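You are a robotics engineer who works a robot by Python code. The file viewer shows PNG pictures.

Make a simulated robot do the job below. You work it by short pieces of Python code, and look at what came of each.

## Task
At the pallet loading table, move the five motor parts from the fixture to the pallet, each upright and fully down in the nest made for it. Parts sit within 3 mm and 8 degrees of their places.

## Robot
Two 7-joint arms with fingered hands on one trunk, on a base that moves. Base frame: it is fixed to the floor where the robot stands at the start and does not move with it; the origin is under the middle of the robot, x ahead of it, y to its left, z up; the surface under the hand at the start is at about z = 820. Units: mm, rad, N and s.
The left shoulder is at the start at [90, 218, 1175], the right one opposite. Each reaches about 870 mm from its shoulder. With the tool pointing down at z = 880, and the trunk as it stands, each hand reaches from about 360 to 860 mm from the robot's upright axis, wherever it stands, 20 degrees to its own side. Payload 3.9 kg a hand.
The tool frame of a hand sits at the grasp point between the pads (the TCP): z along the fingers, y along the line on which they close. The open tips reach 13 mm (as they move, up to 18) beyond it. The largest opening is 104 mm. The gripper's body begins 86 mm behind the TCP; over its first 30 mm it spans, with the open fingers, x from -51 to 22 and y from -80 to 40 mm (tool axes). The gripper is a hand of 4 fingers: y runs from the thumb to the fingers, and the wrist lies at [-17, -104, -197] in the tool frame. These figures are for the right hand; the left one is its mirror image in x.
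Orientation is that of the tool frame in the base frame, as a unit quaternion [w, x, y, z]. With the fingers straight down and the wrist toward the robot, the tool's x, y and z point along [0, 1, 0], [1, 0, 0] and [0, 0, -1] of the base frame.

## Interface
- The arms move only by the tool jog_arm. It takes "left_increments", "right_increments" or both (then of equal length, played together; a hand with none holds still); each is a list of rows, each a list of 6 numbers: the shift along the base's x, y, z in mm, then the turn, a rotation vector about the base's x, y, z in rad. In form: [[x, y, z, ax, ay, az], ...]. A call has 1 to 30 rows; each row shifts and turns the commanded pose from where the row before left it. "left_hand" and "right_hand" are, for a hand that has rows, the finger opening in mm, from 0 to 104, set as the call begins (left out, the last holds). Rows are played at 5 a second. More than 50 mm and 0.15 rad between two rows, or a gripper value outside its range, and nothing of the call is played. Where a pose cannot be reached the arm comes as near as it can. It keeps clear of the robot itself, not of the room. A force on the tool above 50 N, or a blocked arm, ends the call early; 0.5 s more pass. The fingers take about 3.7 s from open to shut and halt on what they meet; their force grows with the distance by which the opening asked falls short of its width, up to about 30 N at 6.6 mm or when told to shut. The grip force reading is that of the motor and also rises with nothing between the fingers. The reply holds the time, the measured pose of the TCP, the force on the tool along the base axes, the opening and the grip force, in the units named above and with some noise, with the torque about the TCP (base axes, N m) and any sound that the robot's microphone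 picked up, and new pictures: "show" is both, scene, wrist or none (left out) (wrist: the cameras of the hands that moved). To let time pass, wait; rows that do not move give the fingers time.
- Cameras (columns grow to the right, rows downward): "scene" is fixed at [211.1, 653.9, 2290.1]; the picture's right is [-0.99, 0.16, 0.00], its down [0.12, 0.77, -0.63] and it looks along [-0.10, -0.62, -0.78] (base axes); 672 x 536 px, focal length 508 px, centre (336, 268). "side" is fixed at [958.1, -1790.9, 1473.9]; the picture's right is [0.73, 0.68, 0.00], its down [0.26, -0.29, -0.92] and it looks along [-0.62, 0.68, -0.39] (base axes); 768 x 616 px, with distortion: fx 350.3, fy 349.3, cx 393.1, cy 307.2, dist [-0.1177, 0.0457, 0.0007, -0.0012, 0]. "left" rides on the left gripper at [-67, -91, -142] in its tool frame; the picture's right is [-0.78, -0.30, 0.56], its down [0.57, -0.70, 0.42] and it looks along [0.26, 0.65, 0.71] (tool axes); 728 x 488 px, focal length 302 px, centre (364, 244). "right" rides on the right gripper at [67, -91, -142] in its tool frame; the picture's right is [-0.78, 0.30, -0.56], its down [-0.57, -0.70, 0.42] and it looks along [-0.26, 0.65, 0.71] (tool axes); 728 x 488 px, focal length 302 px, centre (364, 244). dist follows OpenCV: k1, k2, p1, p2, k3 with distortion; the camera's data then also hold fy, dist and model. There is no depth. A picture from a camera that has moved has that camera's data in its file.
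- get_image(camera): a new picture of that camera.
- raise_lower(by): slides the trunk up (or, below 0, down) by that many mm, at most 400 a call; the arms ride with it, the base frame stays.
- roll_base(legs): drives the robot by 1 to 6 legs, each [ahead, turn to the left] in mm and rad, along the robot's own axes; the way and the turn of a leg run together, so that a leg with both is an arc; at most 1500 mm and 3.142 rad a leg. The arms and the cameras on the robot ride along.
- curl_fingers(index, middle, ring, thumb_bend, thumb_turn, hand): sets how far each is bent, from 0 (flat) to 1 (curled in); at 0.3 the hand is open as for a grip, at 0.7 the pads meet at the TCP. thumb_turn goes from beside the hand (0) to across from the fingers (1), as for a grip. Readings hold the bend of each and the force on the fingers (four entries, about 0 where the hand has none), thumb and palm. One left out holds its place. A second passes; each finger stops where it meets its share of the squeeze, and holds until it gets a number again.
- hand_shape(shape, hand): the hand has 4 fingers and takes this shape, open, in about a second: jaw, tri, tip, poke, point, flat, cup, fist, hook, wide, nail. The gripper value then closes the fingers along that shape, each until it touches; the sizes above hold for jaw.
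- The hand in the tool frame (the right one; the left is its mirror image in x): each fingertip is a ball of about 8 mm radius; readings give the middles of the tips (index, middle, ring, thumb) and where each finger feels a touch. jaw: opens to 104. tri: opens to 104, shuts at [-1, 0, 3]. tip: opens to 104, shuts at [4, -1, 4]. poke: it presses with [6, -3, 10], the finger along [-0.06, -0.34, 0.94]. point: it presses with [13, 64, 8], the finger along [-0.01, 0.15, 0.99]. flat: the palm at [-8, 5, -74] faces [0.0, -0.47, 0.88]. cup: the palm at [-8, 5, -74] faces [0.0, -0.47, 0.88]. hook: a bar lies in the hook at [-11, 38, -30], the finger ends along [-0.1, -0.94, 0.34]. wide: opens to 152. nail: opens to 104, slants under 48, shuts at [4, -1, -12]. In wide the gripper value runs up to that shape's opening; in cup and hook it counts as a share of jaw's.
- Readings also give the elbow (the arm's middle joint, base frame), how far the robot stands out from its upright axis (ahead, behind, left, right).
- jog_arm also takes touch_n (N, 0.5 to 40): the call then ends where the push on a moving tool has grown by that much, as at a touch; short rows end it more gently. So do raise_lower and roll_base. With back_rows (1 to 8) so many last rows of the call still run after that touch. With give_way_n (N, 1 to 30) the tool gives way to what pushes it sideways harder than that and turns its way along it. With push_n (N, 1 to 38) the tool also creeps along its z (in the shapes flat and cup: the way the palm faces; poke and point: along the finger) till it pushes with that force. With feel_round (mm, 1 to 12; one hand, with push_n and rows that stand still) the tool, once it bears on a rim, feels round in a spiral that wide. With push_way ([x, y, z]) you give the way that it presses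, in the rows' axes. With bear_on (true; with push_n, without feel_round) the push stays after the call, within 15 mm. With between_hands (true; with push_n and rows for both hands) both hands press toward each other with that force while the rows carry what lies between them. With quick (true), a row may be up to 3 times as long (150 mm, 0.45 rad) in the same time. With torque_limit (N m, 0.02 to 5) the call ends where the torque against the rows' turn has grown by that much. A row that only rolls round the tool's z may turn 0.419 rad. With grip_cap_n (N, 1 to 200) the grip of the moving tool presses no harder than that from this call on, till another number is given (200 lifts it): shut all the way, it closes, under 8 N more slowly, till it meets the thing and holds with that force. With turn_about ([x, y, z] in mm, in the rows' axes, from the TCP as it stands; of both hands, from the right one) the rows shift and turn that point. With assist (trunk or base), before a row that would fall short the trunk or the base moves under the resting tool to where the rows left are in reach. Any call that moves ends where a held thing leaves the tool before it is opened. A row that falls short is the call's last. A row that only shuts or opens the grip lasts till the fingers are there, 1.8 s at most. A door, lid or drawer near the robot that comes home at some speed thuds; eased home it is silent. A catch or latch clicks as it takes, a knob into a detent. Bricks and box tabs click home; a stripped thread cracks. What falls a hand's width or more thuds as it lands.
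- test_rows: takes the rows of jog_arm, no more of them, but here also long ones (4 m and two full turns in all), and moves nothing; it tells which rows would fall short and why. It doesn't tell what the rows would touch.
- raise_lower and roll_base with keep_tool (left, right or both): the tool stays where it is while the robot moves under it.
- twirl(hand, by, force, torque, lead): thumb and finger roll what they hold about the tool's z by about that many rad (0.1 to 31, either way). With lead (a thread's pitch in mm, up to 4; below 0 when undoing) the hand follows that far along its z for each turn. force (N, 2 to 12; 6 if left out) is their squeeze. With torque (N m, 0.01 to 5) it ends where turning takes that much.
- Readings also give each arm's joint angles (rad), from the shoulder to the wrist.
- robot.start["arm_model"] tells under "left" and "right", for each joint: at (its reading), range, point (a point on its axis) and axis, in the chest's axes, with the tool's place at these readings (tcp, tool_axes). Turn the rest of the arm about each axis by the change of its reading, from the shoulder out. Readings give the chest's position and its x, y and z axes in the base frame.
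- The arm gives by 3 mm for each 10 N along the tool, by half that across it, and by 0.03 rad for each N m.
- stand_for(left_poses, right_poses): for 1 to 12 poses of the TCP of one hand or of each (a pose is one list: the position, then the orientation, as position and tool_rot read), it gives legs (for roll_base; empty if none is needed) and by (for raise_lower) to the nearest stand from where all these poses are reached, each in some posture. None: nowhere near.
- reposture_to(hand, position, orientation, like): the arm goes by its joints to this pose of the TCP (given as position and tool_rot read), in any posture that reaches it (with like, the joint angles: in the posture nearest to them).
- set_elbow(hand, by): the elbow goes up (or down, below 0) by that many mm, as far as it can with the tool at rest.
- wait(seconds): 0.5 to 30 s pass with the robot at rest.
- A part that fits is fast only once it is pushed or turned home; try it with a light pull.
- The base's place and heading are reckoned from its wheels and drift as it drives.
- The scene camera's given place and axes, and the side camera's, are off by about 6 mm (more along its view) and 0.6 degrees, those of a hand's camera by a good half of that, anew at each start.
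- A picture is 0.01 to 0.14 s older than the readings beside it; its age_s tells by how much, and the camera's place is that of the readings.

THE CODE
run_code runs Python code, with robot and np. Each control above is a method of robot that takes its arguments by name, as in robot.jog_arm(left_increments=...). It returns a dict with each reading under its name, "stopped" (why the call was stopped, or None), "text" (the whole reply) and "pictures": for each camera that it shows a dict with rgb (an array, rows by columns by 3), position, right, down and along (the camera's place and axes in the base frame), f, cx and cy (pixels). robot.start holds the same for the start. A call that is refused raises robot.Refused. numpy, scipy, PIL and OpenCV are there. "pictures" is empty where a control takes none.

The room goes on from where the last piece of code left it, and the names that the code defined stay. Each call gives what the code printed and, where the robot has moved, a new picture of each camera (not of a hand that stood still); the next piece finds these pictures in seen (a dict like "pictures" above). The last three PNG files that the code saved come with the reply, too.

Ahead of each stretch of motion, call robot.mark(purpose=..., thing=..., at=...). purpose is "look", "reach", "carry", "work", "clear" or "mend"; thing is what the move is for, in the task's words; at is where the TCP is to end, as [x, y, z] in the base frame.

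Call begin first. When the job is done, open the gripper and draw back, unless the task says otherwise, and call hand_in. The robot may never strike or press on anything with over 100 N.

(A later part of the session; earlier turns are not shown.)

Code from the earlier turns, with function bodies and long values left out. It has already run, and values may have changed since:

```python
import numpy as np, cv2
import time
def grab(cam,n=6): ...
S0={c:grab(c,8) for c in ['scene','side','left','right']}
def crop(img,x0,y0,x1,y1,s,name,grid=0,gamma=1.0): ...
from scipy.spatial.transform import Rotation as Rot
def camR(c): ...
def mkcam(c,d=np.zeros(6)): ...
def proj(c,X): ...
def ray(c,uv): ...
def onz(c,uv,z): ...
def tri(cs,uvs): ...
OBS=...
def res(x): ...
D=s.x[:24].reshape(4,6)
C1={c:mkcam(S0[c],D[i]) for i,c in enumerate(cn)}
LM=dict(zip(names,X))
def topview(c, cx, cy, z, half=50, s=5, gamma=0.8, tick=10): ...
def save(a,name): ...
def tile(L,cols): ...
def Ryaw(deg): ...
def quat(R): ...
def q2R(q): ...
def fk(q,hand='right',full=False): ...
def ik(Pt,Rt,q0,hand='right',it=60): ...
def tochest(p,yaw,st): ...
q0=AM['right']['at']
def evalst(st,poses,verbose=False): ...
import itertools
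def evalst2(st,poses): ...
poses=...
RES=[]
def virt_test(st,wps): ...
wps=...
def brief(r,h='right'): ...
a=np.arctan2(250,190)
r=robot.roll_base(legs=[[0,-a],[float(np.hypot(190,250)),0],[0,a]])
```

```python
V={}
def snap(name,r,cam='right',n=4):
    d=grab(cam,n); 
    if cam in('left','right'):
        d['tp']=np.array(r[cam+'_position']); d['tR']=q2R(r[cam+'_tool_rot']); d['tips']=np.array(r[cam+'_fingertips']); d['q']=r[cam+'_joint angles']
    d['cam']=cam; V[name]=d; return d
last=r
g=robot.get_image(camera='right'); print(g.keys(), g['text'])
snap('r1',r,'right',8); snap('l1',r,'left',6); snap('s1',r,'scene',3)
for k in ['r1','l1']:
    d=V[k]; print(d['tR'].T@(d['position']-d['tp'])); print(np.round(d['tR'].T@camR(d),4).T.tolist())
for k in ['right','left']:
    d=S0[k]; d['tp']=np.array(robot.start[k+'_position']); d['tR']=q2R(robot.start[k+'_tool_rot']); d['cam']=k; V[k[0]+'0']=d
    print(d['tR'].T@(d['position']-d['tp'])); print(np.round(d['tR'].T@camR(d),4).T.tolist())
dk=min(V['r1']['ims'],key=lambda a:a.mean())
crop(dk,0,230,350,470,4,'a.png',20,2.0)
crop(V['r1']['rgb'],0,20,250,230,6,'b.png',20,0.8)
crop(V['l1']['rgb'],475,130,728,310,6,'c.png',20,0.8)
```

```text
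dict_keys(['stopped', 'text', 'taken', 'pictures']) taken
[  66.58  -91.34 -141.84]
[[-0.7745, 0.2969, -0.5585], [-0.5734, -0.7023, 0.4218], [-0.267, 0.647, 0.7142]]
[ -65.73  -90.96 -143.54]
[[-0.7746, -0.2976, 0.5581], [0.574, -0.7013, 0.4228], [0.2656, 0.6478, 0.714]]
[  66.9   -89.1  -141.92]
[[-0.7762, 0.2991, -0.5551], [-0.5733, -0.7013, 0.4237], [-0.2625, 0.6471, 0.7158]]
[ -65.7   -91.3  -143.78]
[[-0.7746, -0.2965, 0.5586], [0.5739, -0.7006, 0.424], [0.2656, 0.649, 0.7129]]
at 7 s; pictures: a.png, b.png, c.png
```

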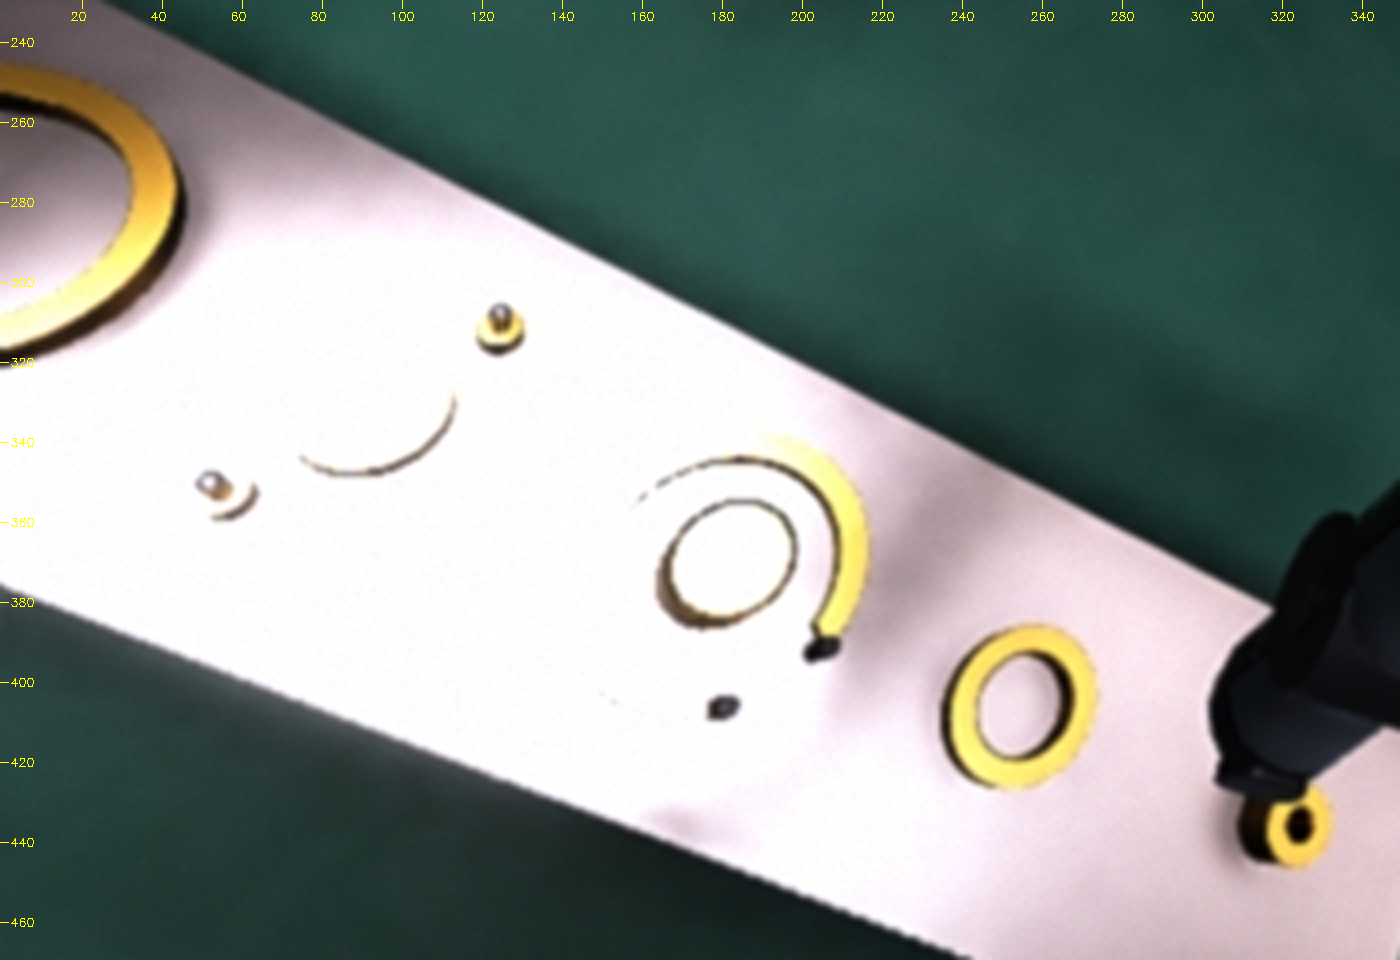

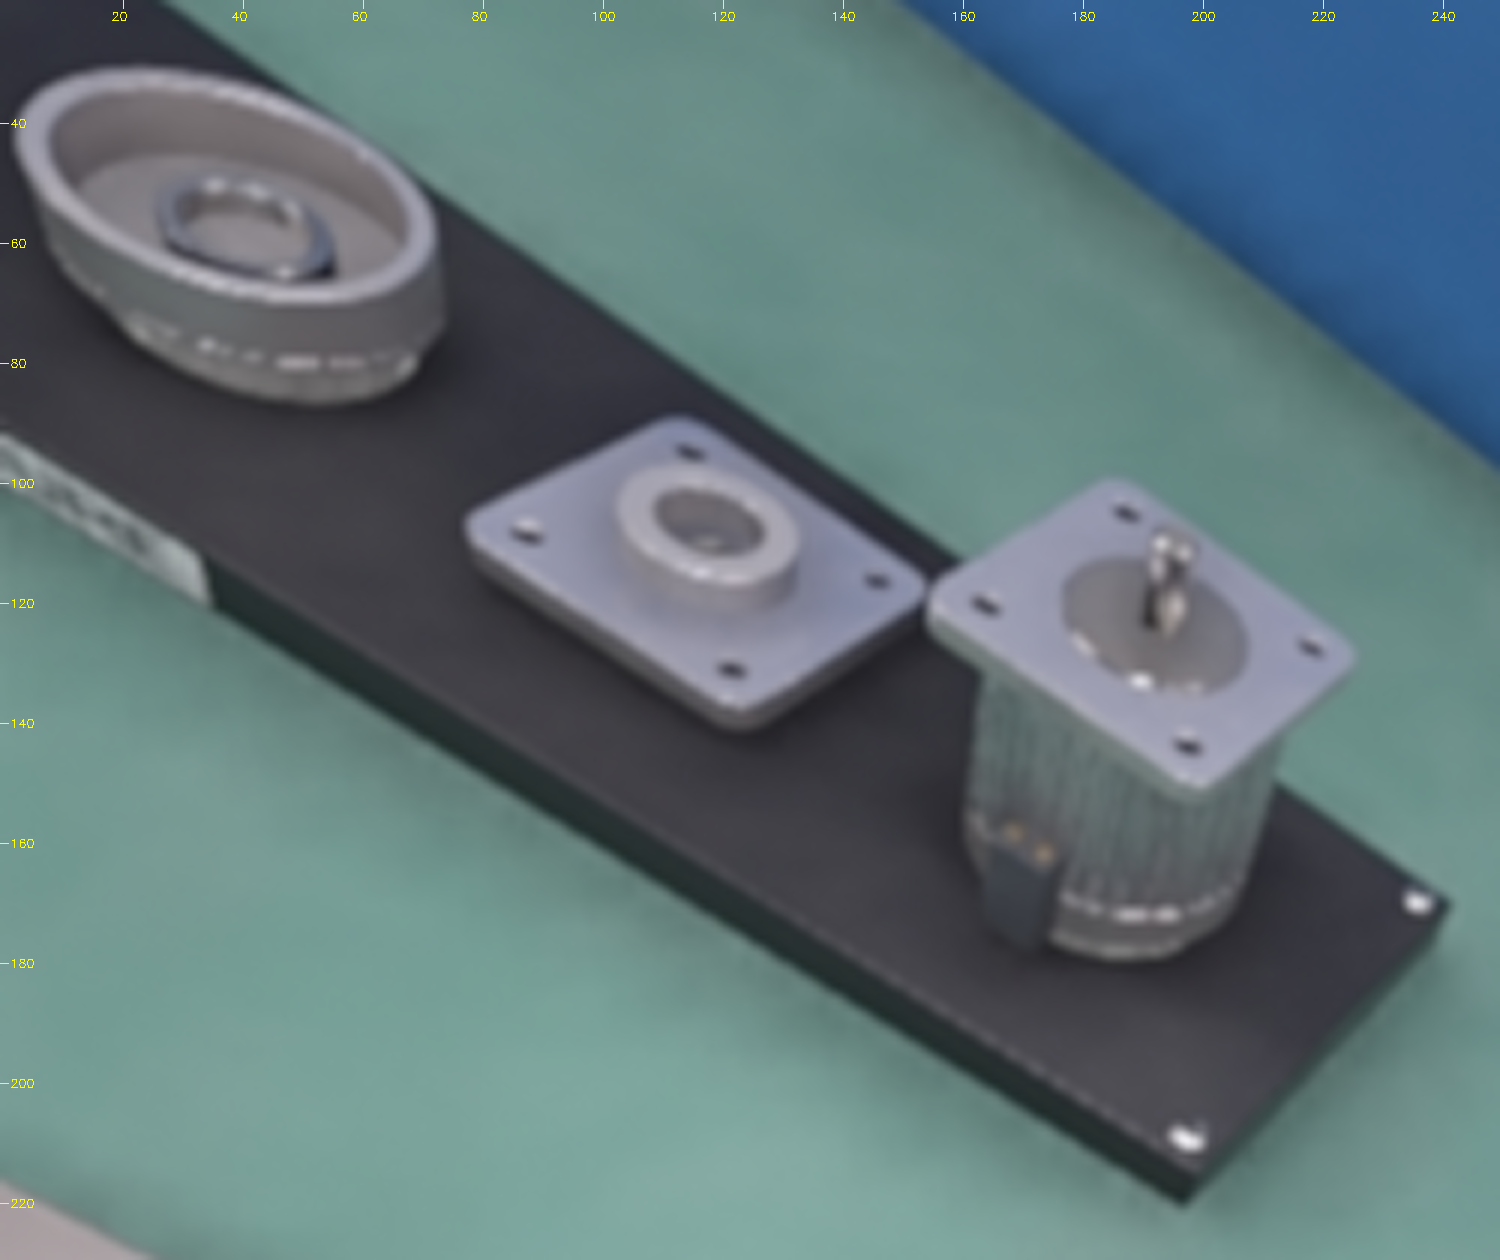

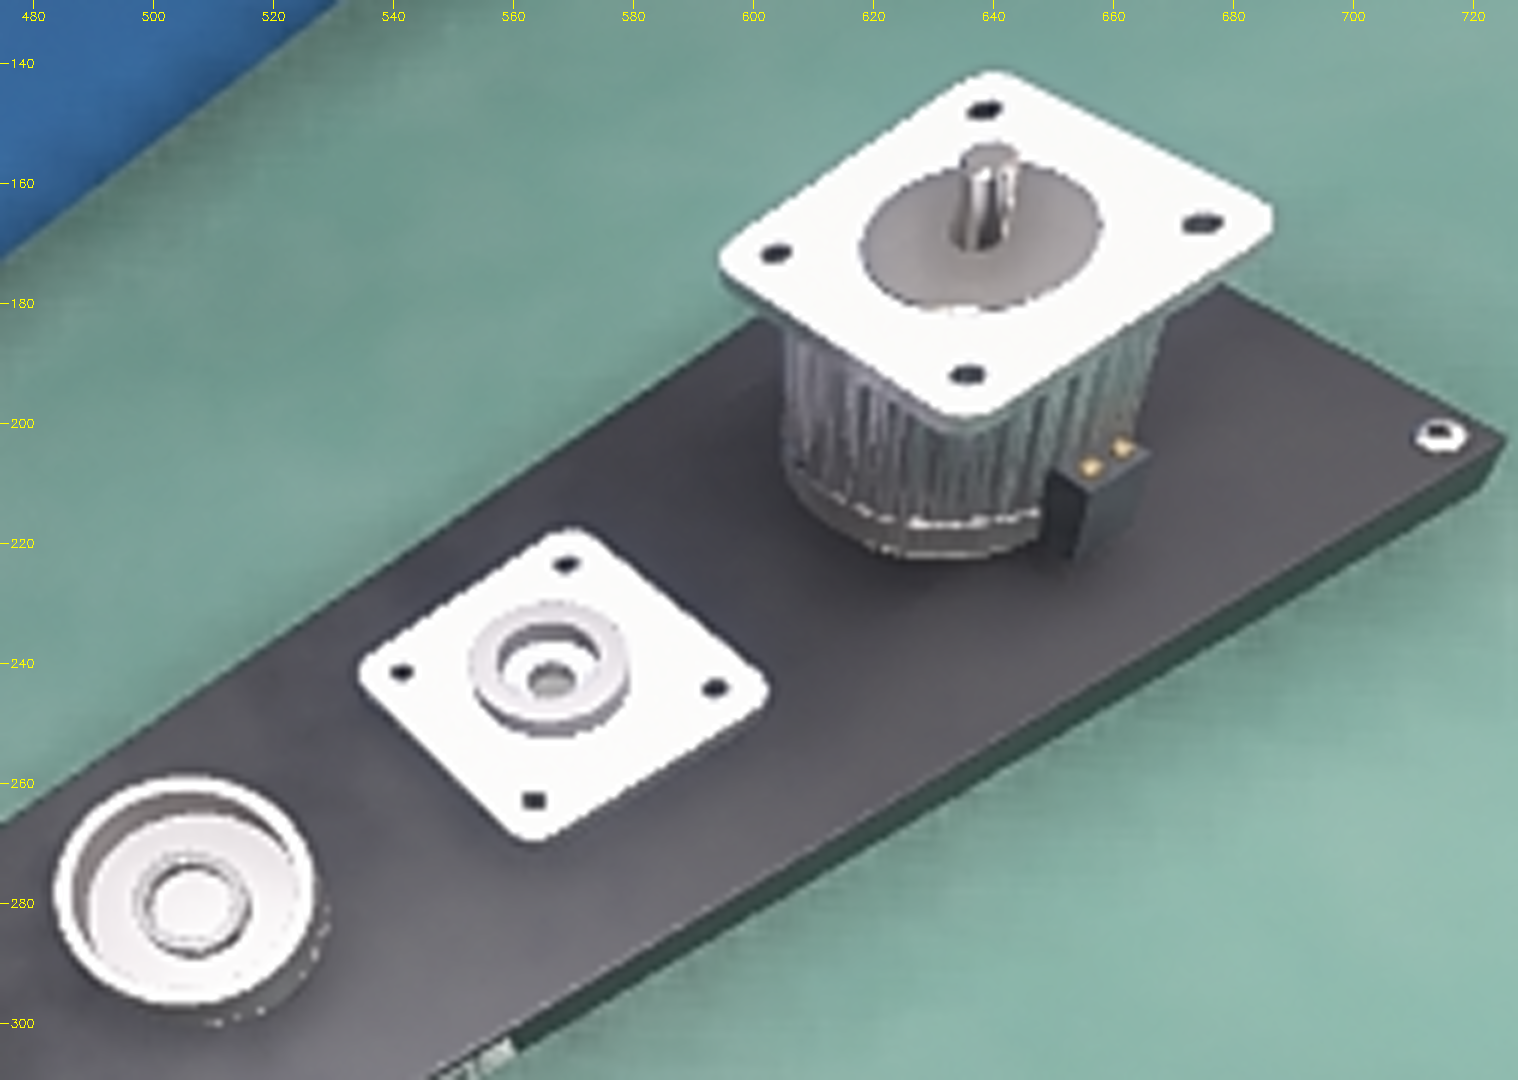

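```python
robot.mark(purpose='reach',thing='motor',at=[790,-483,917])
r=robot.raise_lower(by=230,keep_tool='right'); brief(r)
r=robot.hand_shape(shape='tri',hand='right'); brief(r); last=r
snap('r2',r,'right',4); snap('l2',r,'left',3)
```

```text
t 10.9 stopped None
  position [596.7, -689.7, 1101.8]
  tool_rot [0.0, 0.705, 0.709, 0.001]
  contact_force [0.1, 0.7, -1.1]
  wrist_torque [0.01, -0.03, 0.05]
  grip_width 103.7
  grasp_force 0.1
  bend [0.3, 0.3, 0.3, 0.3, 0.98]
  finger forces [0.0, 0.0, 0.0, 0.1, 0.1, 0.1]
  fingertips [[11.9, 59.0, 3.3], [-10.8, 60.0, 4.7], [-35.1, 60.1, -0.1], [-0.3, -60.2, 1.6]]
  joint angles [-0.457, 0.738, 0.407, 2.299, 0.834, -1.267, 0.124]
  base [187.6, -244.2, 0.008] chest [182.7, -245.8, 1388.4]
t 11.8 stopped None
  position [596.9, -689.7, 1102.3]
  tool_rot [0.0, 0.705, 0.709, 0.001]
  contact_force [-0.2, -0.7, 0.5]
  wrist_torque [0.03, -0.03, -0.01]
  grip_width 103.9
  grasp_force 0.0
  bend [0.3, 0.3, 0.93, 0.3, 0.98]
  finger forces [0.0, 0.1, 0.1, 0.1, 0.0, 0.1]
  fingertips [[11.9, 59.0, 3.3], [-10.8, 60.0, 4.7], [-30.6, -7.0, -50.5], [-0.3, -60.2, 1.6]]
  joint angles [-0.457, 0.738, 0.408, 2.3, 0.834, -1.269, 0.124]
  base [187.6, -244.2, 0.008] chest [182.8, -245.8, 1388.3]
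at 12 s; pictures: scene, left, side
```

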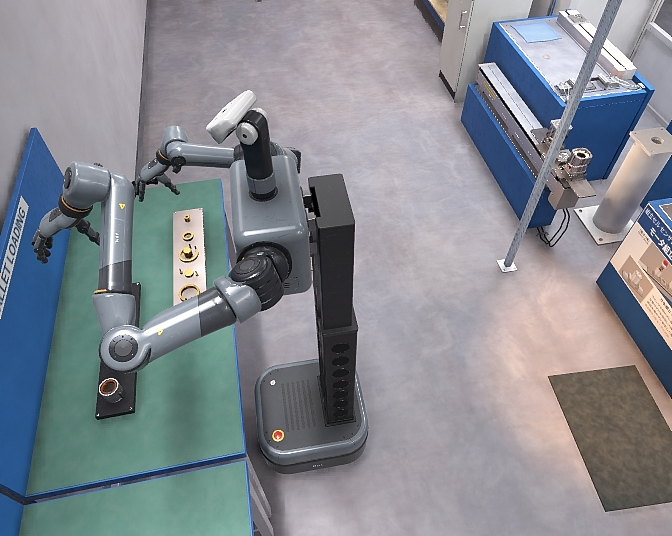

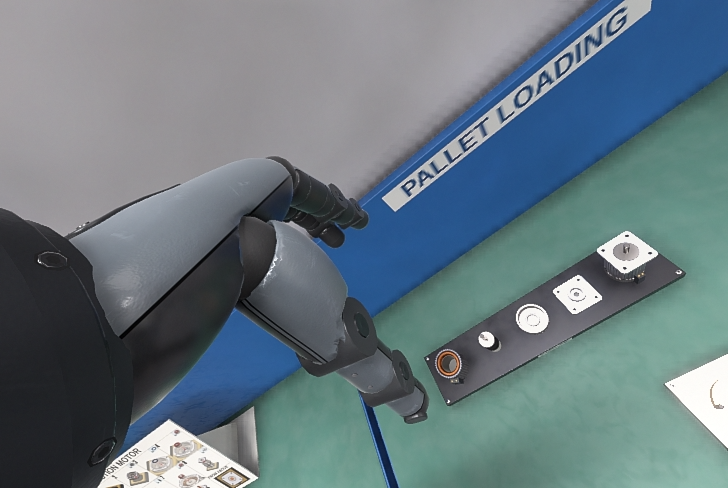

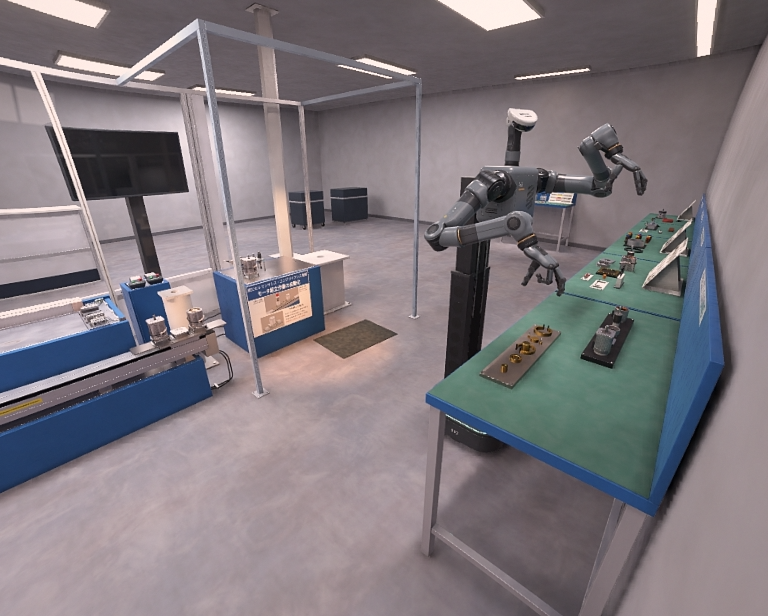

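```python
def cur(r=None):
    r=r or last
    return np.array(r['right_position']),q2R(r['right_tool_rot'])
def yawtilt(R):
    y=np.degrees(np.arctan2(R[1,1],R[0,1])); return y,np.degrees(Rot.from_matrix(R@Ryaw(y).T).as_rotvec())[:2]
def mkrows(p0,R0,wps,step=35,rstep=0.12,ease=True):
    # wps: list of (p,R); resampled along the polyline with soft start and end
    Ps=[np.array(p0,float)]+[np.array(w[0],float) for w in wps]; Rs=[R0]+[w[1] for w in wps]
    L=[max(np.linalg.norm(Ps[i+1]-Ps[i])/step,np.linalg.norm(Rot.from_matrix(Rs[i+1]@Rs[i].T).as_rotvec())/rstep,1e-6) for i in range(len(wps))]
    c=np.r_[0,np.cumsum(L)]; T=c[-1]
    if ease and T>1.2:
        n=int(np.ceil(T+1.1)); w=np.ones(n); w[0]=0.5; w[-1]=0.4
    else: w=np.ones(int(np.ceil(T)))
    s=np.cumsum(w)/w.sum()*T; rows=[]; pp,RR=Ps[0],Rs[0]
    for v in s:
        i=min(np.searchsorted(c,v-1e-9)-1,len(L)-1); i=max(i,0); f=min((v-c[i])/L[i],1)
        p=Ps[i]+f*(Ps[i+1]-Ps[i]); R=Rot.from_rotvec(f*Rot.from_matrix(Rs[i+1]@Rs[i].T).as_rotvec()).as_matrix()@Rs[i]
        rows.append([float(a) for a in np.r_[p-pp,Rot.from_matrix(R@RR.T).as_rotvec()]]); pp,RR=p,R
    return rows
LOG=[]
def jog(rows,quiet=False,**k):
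    global last
    r=robot.jog_arm(right_increments=rows,**k); last=r; LOG.append((rows,k,r))
    if not quiet:
        brief(r); print('  yaw,tilt',yawtilt(cur(r)[1]))
    return r
def go(wps,step=35,rstep=0.12,still=0,**k):
    p0,R0=cur(); wps=[(w[0],Ryaw(w[1]) if np.isscalar(w[1]) else w[1]) for w in wps]
    return jog(mkrows(p0,R0,wps,step,rstep)+[[0]*6]*still,**k)
p0,R0=cur()
print(robot.test_rows(right_increments=mkrows(p0,R0,[((790,-483,985),Ryaw(91)),((790,-483,915),Ryaw(91))]))['text'])
r=go([((693,-586,1040),45)],right_hand=90)
snap('r3',r,'right',4);
```

```text
every row is in reach
right fingertips at the last pose, as now bent (base frame): [[778.0, -424.0, 913.0], [801.0, -422.0, 912.0], [821.0, -489.0, 967.0], [792.0, -543.0, 915.0]]
t 13.9 stopped None
  position [693.9, -586.0, 1041.8]
  tool_rot [0.002, 0.382, 0.924, -0.002]
  contact_force [0.4, 0.5, 0.5]
  wrist_torque [-0.02, 0.02, 0.03]
  grip_width 88.6
  grasp_force 0.0
  bend [0.36, 0.35, 0.95, 0.37, 0.98]
  finger forces [0.0, 0.0, 0.1, 0.0, 0.0, 0.0]
  fingertips [[12.2, 51.9, 4.1], [-10.4, 53.1, 4.2], [-30.0, -7.0, -54.4], [0.3, -54.5, 3.3]]
  joint angles [-0.017, 0.873, -0.005, 1.937, 1.204, -1.215, -0.52]
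  * right joints allow a turn about the tool's z of [2.967, -2.967]
  base [187.6, -244.2, 0.008] chest [182.6, -245.8, 1388.3]
  yaw,tilt (np.float64(45.07732394273459), array([-0.3 , -0.12]))
at 14 s; pictures: scene, right, side
```

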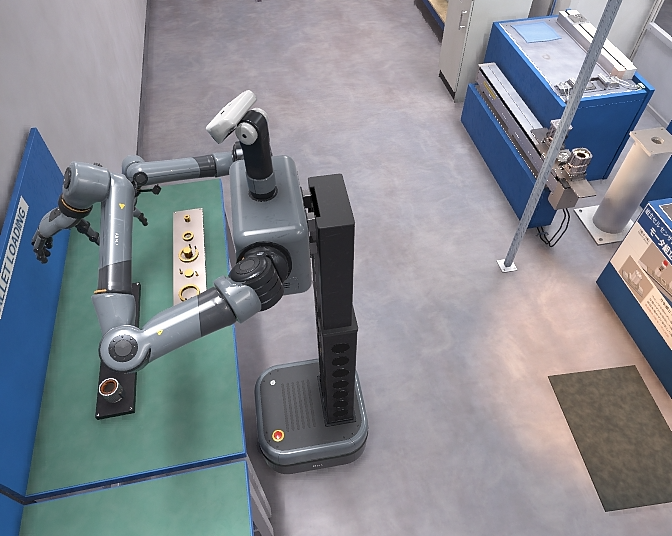

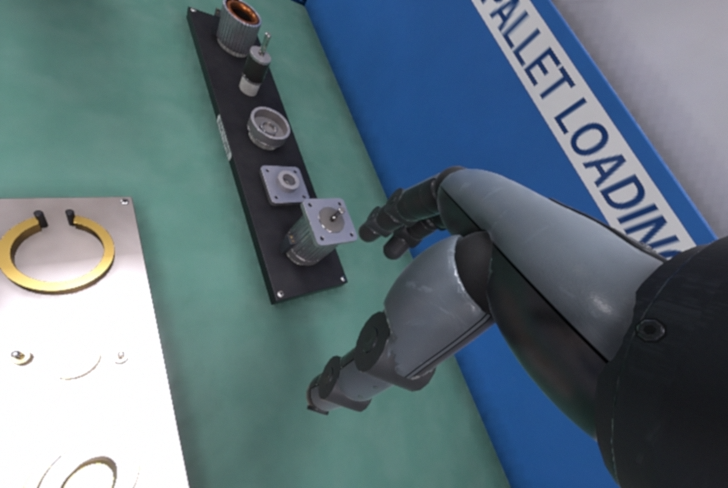

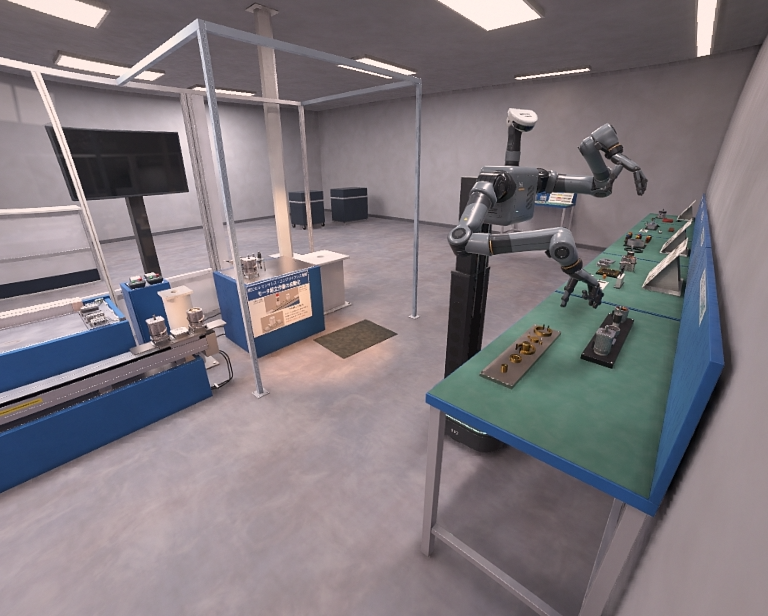

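```python
crop(V['r3']['rgb'],0,185,145,400,7,'a.png',20,1.3)
crop(V['r3']['rgb'],245,150,370,310,9,'b.png',20,0.8)
crop(V['r3']['rgb'],180,0,310,160,9,'c.png',20,0.8)
for k in ['r1','r3','l1']:
    c=mkcam(V[k],D[3] if k[0]=='r' else D[2])
    print(k,{n:proj(c,LM[n])[0].round(1).tolist() for n in ['M1','M2','M3','M4','H1','F3','F4','P2']})
```

```text
r1 {'M1': [170.2, 121.1], 'M2': [193.6, 106.1], 'M3': [204.3, 144.7], 'M4': [224.0, 128.8], 'H1': [94.6, 109.4], 'F3': [202.2, 209.3], 'F4': [240.3, 170.4], 'P2': [-4.8, 215.3]}
r3 {'M1': [314.9, 210.0], 'M2': [344.7, 208.8], 'M3': [327.8, 244.3], 'M4': [356.6, 240.4], 'H1': [272.0, 175.3], 'F3': [284.1, 299.8], 'F4': [346.9, 283.7], 'P2': [131.5, 208.5]}
l1 {'M1': [639.9, 186.9], 'M2': [607.3, 166.7], 'M3': [677.7, 161.5], 'M4': [642.3, 143.2], 'H1': [566.0, 258.1], 'F3': [717.4, 198.8], 'F4': [643.0, 157.1], 'P2': [710.8, 358.9]}
at 14 s; pictures: a.png, b.png, c.png
```

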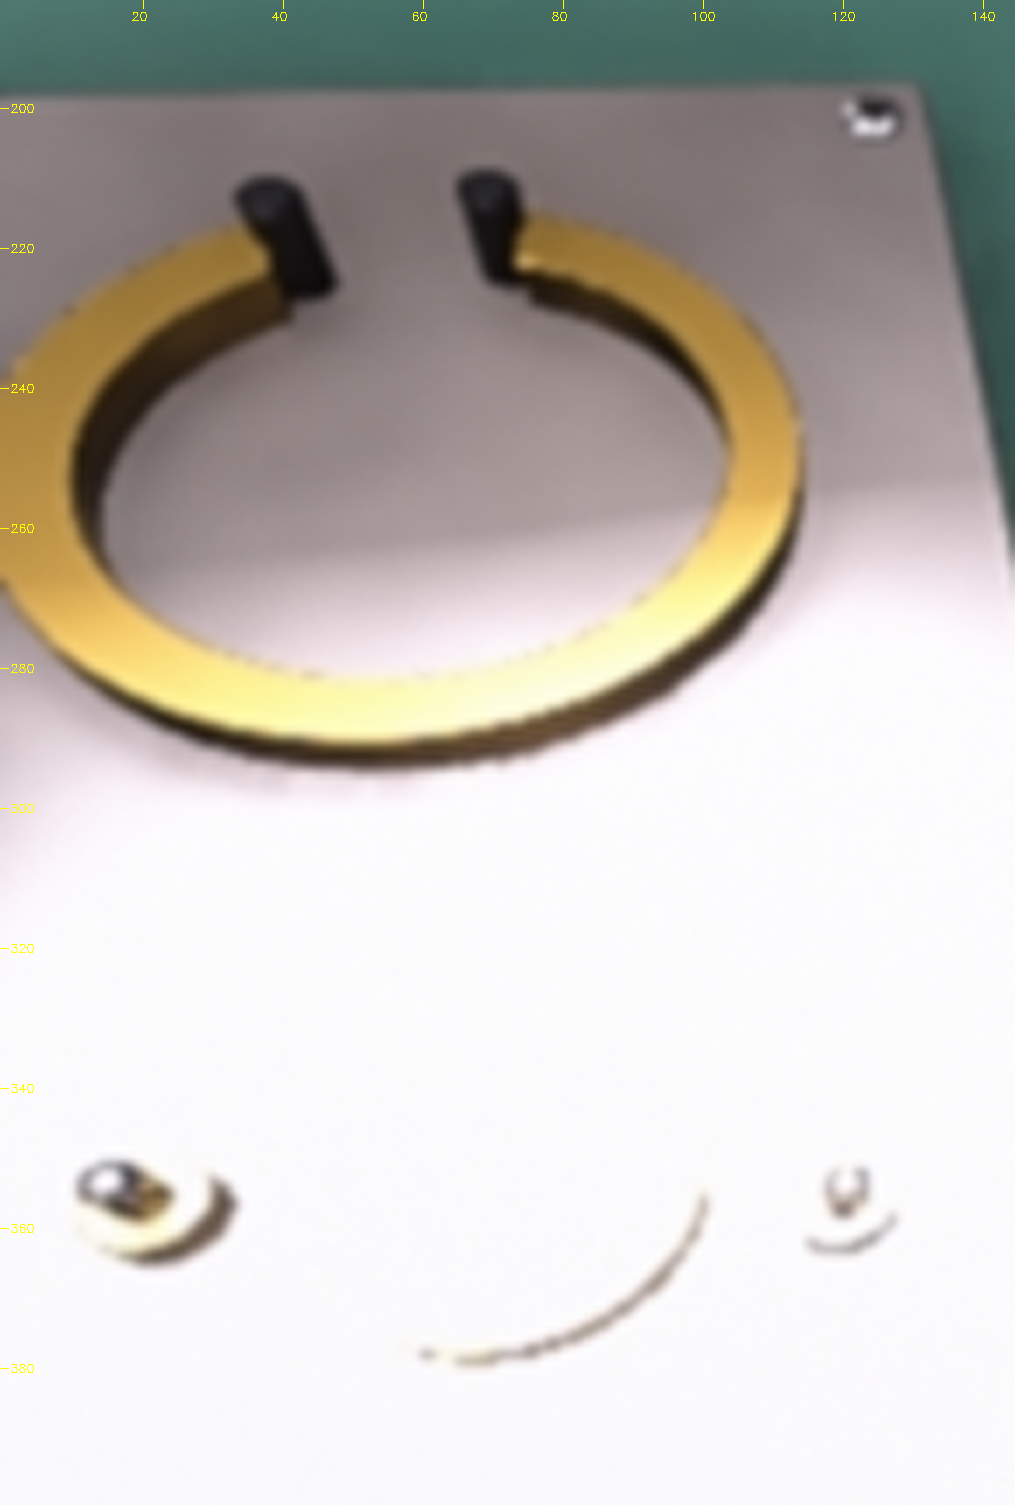

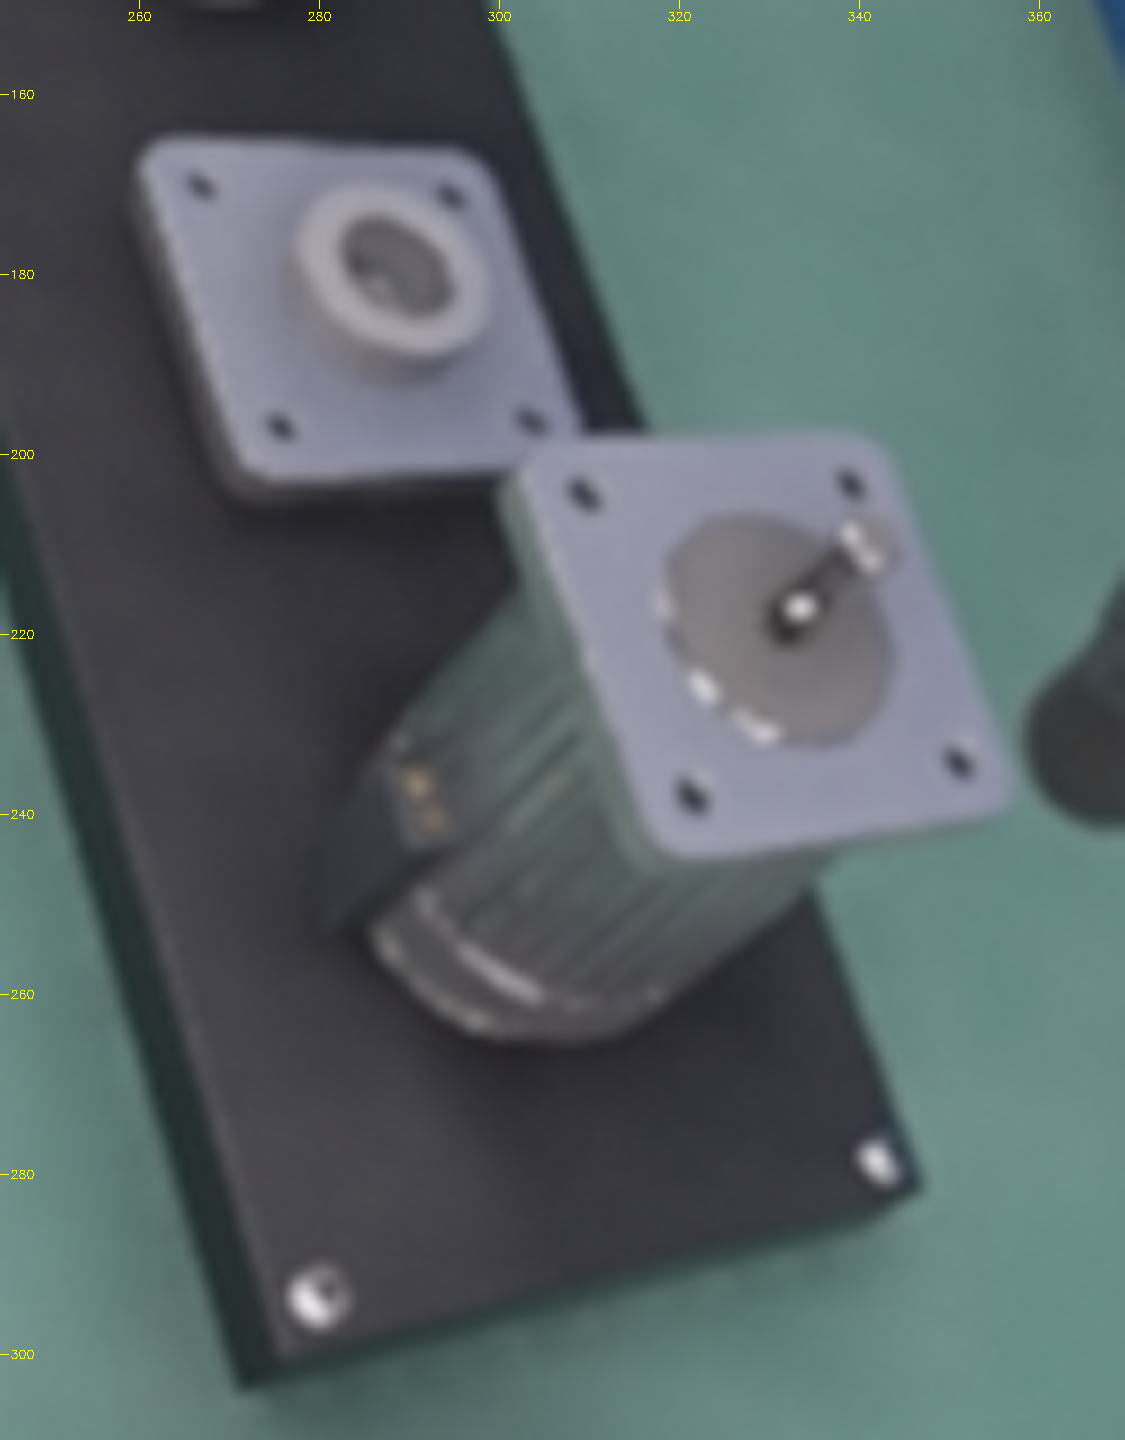

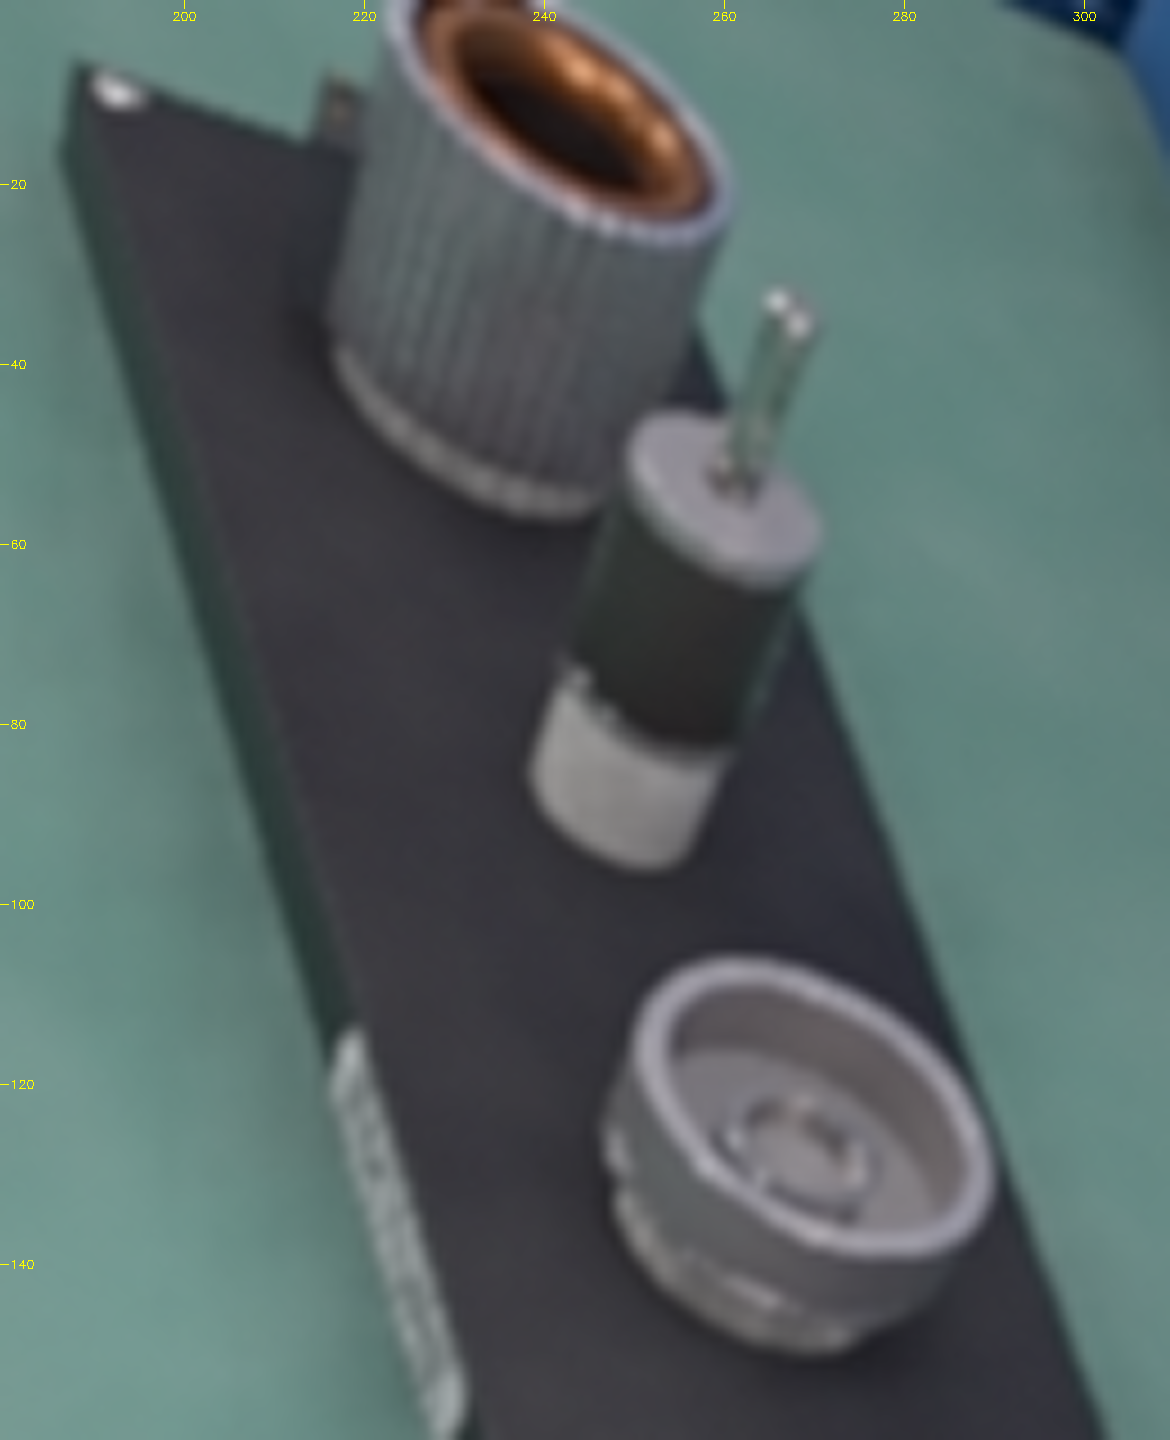

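```python
from scipy.ndimage import map_coordinates, gaussian_filter1d
V['scene']=S0['scene']; V['scene']['cam']='scene'; V['side']=S0['side']; V['side']['cam']='side'
OLD={'r0','l0','scene','side','s1'}
Pm={}; PR={}
def par(n,v,sig=None):
    Pm[n]=np.atleast_1d(np.array(v,float))
    if sig is not None: PR[n]=(Pm[n].copy(),np.broadcast_to(np.array(sig,float),Pm[n].shape).copy())
for c,k in [('scene',1),('side',1),('left',.55),('right',.55)]:
    par('he_'+c,np.zeros(6),[4*k]*3+[0.4*k]*3)
par('drift',[0,0,0],[20,20,2])
par('in_right',[0,0,0],[0.3,0.3,0.3]); par('in_left',[0,0,0],[0.3,0.3,0.3])
def rv(d): return cv2.Rodrigues(np.radians(d))[0]
def addview(n):
    V[n]['R0']=camR(V[n])
    if V[n]['cam'] in('left','right'): par('v_'+n,np.zeros(6),[1.0]*3+[0.15]*3 if n in OLD else [0.35]*3+[0.06]*3)
for n in V: addview(n)
def cam(n,P=None):
    P=P or Pm; v=V[n]; d=P['he_'+v['cam']]+(P['v_'+n] if 'v_'+n in P else 0)
    R=v['R0']; p=v['position']+R@d[:3]; R=R@rv(d[3:])
    if n in OLD:
        Rz=rv(np.array([0,0,P['drift'][2]])); o=np.array([680,-470,0.]); p=o+Rz@(p-o)+np.r_[P['drift'][:2],0]; R=Rz@R
    i=P.get('in_'+v['cam'],np.zeros(3))
    return dict(p=p,R=R,f=v['f']+i[0],fy=v.get('fy',v['f'])+i[0],cx=v['cx']-.5+i[1],cy=v['cy']-.5+i[2],dist=v.get('dist'),rgb=v['rgb'])
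def pol(r,a): a=np.radians(a); return np.array([r*np.cos(a),r*np.sin(a),0.])
PT={}; PO={}   # point models, point observations {(view,name):(uv,sig)}
par('H',[787.5,-391,856,1.5]); par('M',[790,-483,923,1.5]); par('rh',30)
for i,a in zip('1234',[135,45,225,315]):
    for o in 'HM': PT[o+i]=(lambda P,o=o,a=a: P[o][:3]+pol(P['rh'][0],P[o][3]+a))
par('Fs',[785,-299,839.5,1.5,48.5,238]); par('Ps',[564.5,-646,833,1.3,50,238])
for i,(a,b) in zip('1234',[(-1,1),(1,1),(-1,-1),(1,-1)]):
    for o in 'FP': PT[o+i]=(lambda P,o=o+'s',a=a,b=b: P[o][:3]+pol(a*P[o][4],P[o][3])+pol(b*P[o][5],P[o][3]+90))
def freept(n,v): par(n,v,30); PT[n]=lambda P,n=n:P[n]
for n in ['Rtip','Bush','Disc','St1','St2']: freept(n,LM[n])
for n,o in OBS.items():
    for c,uv in o.items(): PO[({'right':'r0','left':'l0'}.get(c,c),n)]=(np.array(uv),0.5 if n[0] in 'FP' else 0.3)
def addp(view,x0,y0,s,d,sig=0.25):
    for n,(X,Y) in d.items(): PO[(view,n)]=(np.array([x0+X/s-.5,y0+Y/s-.5]),0.6 if (n[0] in 'FP' and n[1].isdigit()) else sig)
freept('Mtip',[790,-483,946]); freept('Mt1',[758,-480,875]); freept('Mt2',[758,-488,875])
freept('pinN',[533,-545,855]); freept('pinF',[591,-563,855]); freept('mkN',[548,-428,855]); freept('mkF',[572,-428,855])
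addp('r1',0,20,6,dict(H1=(527,534),H2=(690,452),H3=(731,668),H4=(877,581),M1=(986,604),M2=(1126,513),M3=(1188,745),M4=(1311,647),F3=(1188,1135),F4=(1418,901),Mtip=(1172,546),Mt1=(1013,830),Mt2=(1043,851)))
addp('r1',0,230,4,dict(pinN=(210,483),pinF=(501,313),Bush=(1300,825)),0.3)
addp('l1',475,130,6,dict(H1=(534,800),H2=(402,672),H3=(715,687),H4=(567,564),M1=(968,374),M2=(776,253),M3=(1202,223),M4=(985,110),F3=(1441,434),Mtip=(989,158),Mt1=(1091,466),Mt2=(1123,447)))
addp('r3',245,150,9,dict(H1=(201,186),H2=(451,195),H3=(281,427),H4=(531,421),M1=(584,495),M2=(851,485),M3=(693,794),M4=(960,761),F3=(320,1294),F4=(878,1162),Mtip=(868,545),Mt1=(416,782),Mt2=(431,820)))
addp('r3',0,185,7,dict(P2=(872,115),mkN=(268,199),mkF=(487,189),pinN=(110,1183),pinF=(847,1183)),0.4)
addp('r3',180,0,9,dict(F1=(118,90),Rtip=(793,309)),0.4)
CI={}; LI={}; EO={}  # circle / line models; edge observations {(view,name):(uv array,sig)}
def circ_res(c,ce,r,uv,ax=None):
    ax=np.array([0,0,1.]) if ax is None else ax
    d=ray(c,uv); t=((ce-c['p'])@ax)/(d@ax); q=c['p']+d*t[:,None]-ce; n=q/np.linalg.norm(q,axis=1,keepdims=True)
    a=proj(c,ce+r*n); T=proj(c,ce+r*n+0.1*np.cross(ax,n))-a; T/=np.linalg.norm(T,axis=1,keepdims=True)
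    return (uv-a)[:,1]*T[:,0]-(uv-a)[:,0]*T[:,1]
def line_res(c,A,B,uv):
    n=np.cross(A-c['p'],B-c['p'])@c['R']; n/=np.hypot(n[0],n[1])
    return (uv[:,0]-c['cx'])*n[0]+(uv[:,1]-c['cy'])*n[1]+c['f']*n[2]
def edge_res(c,n,P,uv):
    if n in CI:
        m=CI[n](P); return circ_res(c,m[0],m[1],uv,m[2] if len(m)>2 else None)
    return line_res(c,*LI[n](P,c),uv)
def solve(free=None,views=None,show=False,nfev=12):
    free=free or list(Pm); sz=[len(Pm[n]) for n in free]; ix=np.r_[0,np.cumsum(sz)]
    po=[(k,v) for k,v in PO.items() if views is None or k[0] in views]; eo=[(k,v) for k,v in EO.items() if views is None or k[0] in views]
    class T(dict):
        def __getitem__(s,k): s.used.add(k); return dict.__getitem__(s,k)
        def get(s,k,d=None): s.used.add(k); return dict.get(s,k,d)
    blocks=[]
    for (v,n),(uv,sg) in po: blocks.append((v,lambda P,c,n=n,uv=uv,sg=sg:(proj(c,PT[n](P))[0]-uv)/sg))
    for (v,n),(uv,sg) in eo: blocks.append((v,lambda P,c,n=n,uv=uv,sg=sg:edge_res(c,n,P,uv)/sg))
    for n in free:
        if n in PR: blocks.append((None,lambda P,c,n=n:(P[n]-PR[n][0])/PR[n][1]))
    dep={n:[] for n in free}; off=[0]
    for i,(v,f) in enumerate(blocks):
        P=T(Pm); P.used=set(); o=f(P,cam(v,P) if v else None); off.append(off[-1]+len(o))
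        for n in P.used:
            if n in dep: dep[n].append(i)
    def ev(P,idx):
        cs={}; out=[]
        for i in idx:
            v,f=blocks[i]
            if v and v not in cs: cs[v]=cam(v,P)
            out.append(f(P,cs.get(v)))
        return out
    sc=np.concatenate([np.full(off[i+1]-off[i],2.0 if i<len(po) else (0.5/eo[i-len(po)][1][1] if i<len(po)+len(eo) else 1e3)) for i in range(len(blocks))])
    for it in range(nfev):
        r0=np.concatenate(ev(Pm,range(len(blocks)))); J=np.zeros((len(r0),ix[-1]))
        for a,n in enumerate(free):
            for j in range(sz[a]):
                P=dict(Pm); P[n]=Pm[n].copy(); P[n][j]+=1e-3
                for i,o in zip(dep[n],ev(P,dep[n])): J[off[i]:off[i+1],ix[a]+j]=(o-r0[off[i]:off[i+1]])/1e-3
        w=1/(1+(r0/sc)**2); Hs=J.T@(J*w[:,None])+1e-3*np.eye(ix[-1]); dx=-np.linalg.solve(Hs,J.T@(w*r0))
        for a,n in enumerate(free): Pm[n]=Pm[n]+dx[ix[a]:ix[a+1]]
        if np.abs(dx).max()<0.01: break
    sd=np.sqrt(np.diag(np.linalg.inv(Hs)))
    for a,n in enumerate(free): SD[n]=sd[ix[a]:ix[a+1]]
    if show:
        for n in (free if show is True else show): print(n,Pm[n],'+-',SD[n])
        for (v,n),(uv,sg) in po:
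            e=proj(cam(v),PT[n](Pm))[0]-uv
            if np.abs(e).max()>2.5*sg: print('  out',v,n,e)
SD={}
t=time.time(); solve(show=True); print(time.time()-t)
```

```text
he_scene [-0.67 -0.22  0.18 -0.4   0.06  0.82] +- [3.57 3.55 3.36 0.11 0.11 0.17]
he_side [ 0.9   0.85  0.21  0.06 -0.22 -0.1 ] +- [3.25 3.31 3.66 0.19 0.13 0.22]
he_left [ 0.21  3.86  0.07 -0.15 -0.09  0.29] +- [1.49 1.41 1.5  0.15 0.15 0.13]
he_right [ 1.48  1.12 -2.26 -0.3   0.07 -0.33] +- [1.23 1.21 1.32 0.13 0.11 0.11]
drift [-3.47  5.98  0.28] +- [1.36 1.28 0.14]
in_right [-0.02 -0.05  0.04] +- [0.29 0.29 0.29]
in_left [ 0.    0.   -0.06] +- [0.3  0.29 0.29]
v_r1 [-0.04 -0.12 -0.    0.01 -0.01  0.02] +- [0.33 0.33 0.33 0.05 0.05 0.05]
v_l1 [ 0.03  0.11  0.02 -0.01 -0.    0.03] +- [0.34 0.34 0.34 0.06 0.06 0.06]
v_r0 [ 0.1   0.07 -0.17 -0.06  0.   -0.01] +- [0.89 0.89 0.79 0.1  0.1  0.1 ]
v_l0 [-0.21 -0.08 -0.13 -0.03 -0.02 -0.06] +- [0.91 0.9  0.92 0.12 0.11 0.11]
v_r2 [0. 0. 0. 0. 0. 0.] +- [0.35 0.35 0.35 0.06 0.06 0.06]
v_l2 [0. 0. 0. 0. 0. 0.] +- [0.35 0.35 0.35 0.06 0.06 0.06]
v_r3 [ 0.07  0.14 -0.03 -0.02  0.02 -0.04] +- [0.33 0.34 0.33 0.05 0.06 0.05]
H [ 780.16 -383.82  855.68    1.93] +- [1.12 1.14 1.98 0.21]
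M [ 783.38 -475.87  922.67    2.01] +- [1.09 1.06 1.84 0.2 ]
rh [29.75] +- [0.1]
Fs [ 776.55 -291.88  840.38    1.95   47.88  238.41] +- [1.26 1.28 2.02 0.16 0.35 0.66]
Ps [ 558.14 -639.78  834.17    1.71   50.55  238.37] +- [1.06 1.15 2.04 0.17 0.36 0.86]
Rtip [ 773.37 -199.44  934.64] +- [1.33 1.4  1.86]
Bush [ 564.04 -824.52  855.6 ] +- [1.2  1.37 2.1 ]
Disc [ 555.56 -548.09  843.54] +- [1.16 1.17 2.27]
St1 [740.05 -93.9  880.71] +- [1.74 1.62 2.12]
St2 [ 738.16 -101.95  880.35] +- [1.71 1.59 2.11]
Mtip [ 783.28 -476.05  945.81] +- [1.11 1.07 1.82]
Mt1 [ 751.54 -473.92  879.36] +- [1.07 1.05 1.94]
Mt2 [ 751.84 -480.12  879.18] +- [1.07 1.04 1.94]
pinN [ 526.65 -537.71  854.17] +- [0.88 0.88 2.68]
pinF [ 584.26 -556.54  854.56] +- [0.99 0.9  3.04]
mkN [ 541.99 -425.    857.41] +- [ 2.58 10.48 18.96]
mkF [ 561.05 -424.28  857.79] +- [ 1.61 10.57 19.02]
0.4175846576690674
at 14 s; pictures: none, as the robot has not moved
```

```python
robot.mark(purpose='reach',thing='motor',at=[783,-476,920])
r=go([((779,-481,980),89),((783.4,-475.9,950),92)],still=1)
snap('r4',r,'right',4); addview('r4')
crop(V['r4']['rgb'],200,200,440,440,5,'a.png',20,0.8)
print({n:proj(cam('r4'),PT[n](Pm))[0].round(1).tolist() for n in ['M1','M2','M3','M4','H1','H2','H3','H4','F3','F1','P2','Mtip','Rtip']})
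```

```text
t 16.1 stopped None
  position [783.2, -475.5, 949.3]
  tool_rot [-0.001, -0.017, 1.0, 0.001]
  contact_force [-0.6, 0.3, -0.1]
  wrist_torque [0.01, 0.01, 0.02]
  grip_width 88.6
  grasp_force 0.1
  bend [0.36, 0.35, 0.95, 0.37, 0.98]
  finger forces [0.0, 0.1, 0.0, 0.1, 0.0, 0.0]
  fingertips [[12.2, 51.9, 4.1], [-10.4, 53.1, 4.2], [-30.0, -7.0, -54.4], [0.3, -54.5, 3.3]]
  joint angles [0.641, 0.588, -0.442, 1.094, 1.41, -1.421, -1.419]
  * right joints allow a turn about the tool's z of [4.014, -0.524]
  base [187.6, -244.2, 0.008] chest [182.6, -246.0, 1388.3]
  yaw,tilt (np.float64(91.94775438093855), array([0.11, 0.12]))
{'M1': [323.3, 269.6], 'M2': [370.7, 301.9], 'M3': [296.1, 323.6], 'M4': [351.8, 357.3], 'H1': [327.3, 225.4], 'H2': [358.8, 248.5], 'H3': [310.6, 254.8], 'H4': [345.6, 279.0], 'F3': [193.7, 373.2], 'F1': [378.0, 100.2], 'P2': [157.8, 153.9], 'Mtip': [356.0, 301.9], 'Rtip': [422.0, 116.4]}
at 16 s; pictures: scene, right, side, a.png
```

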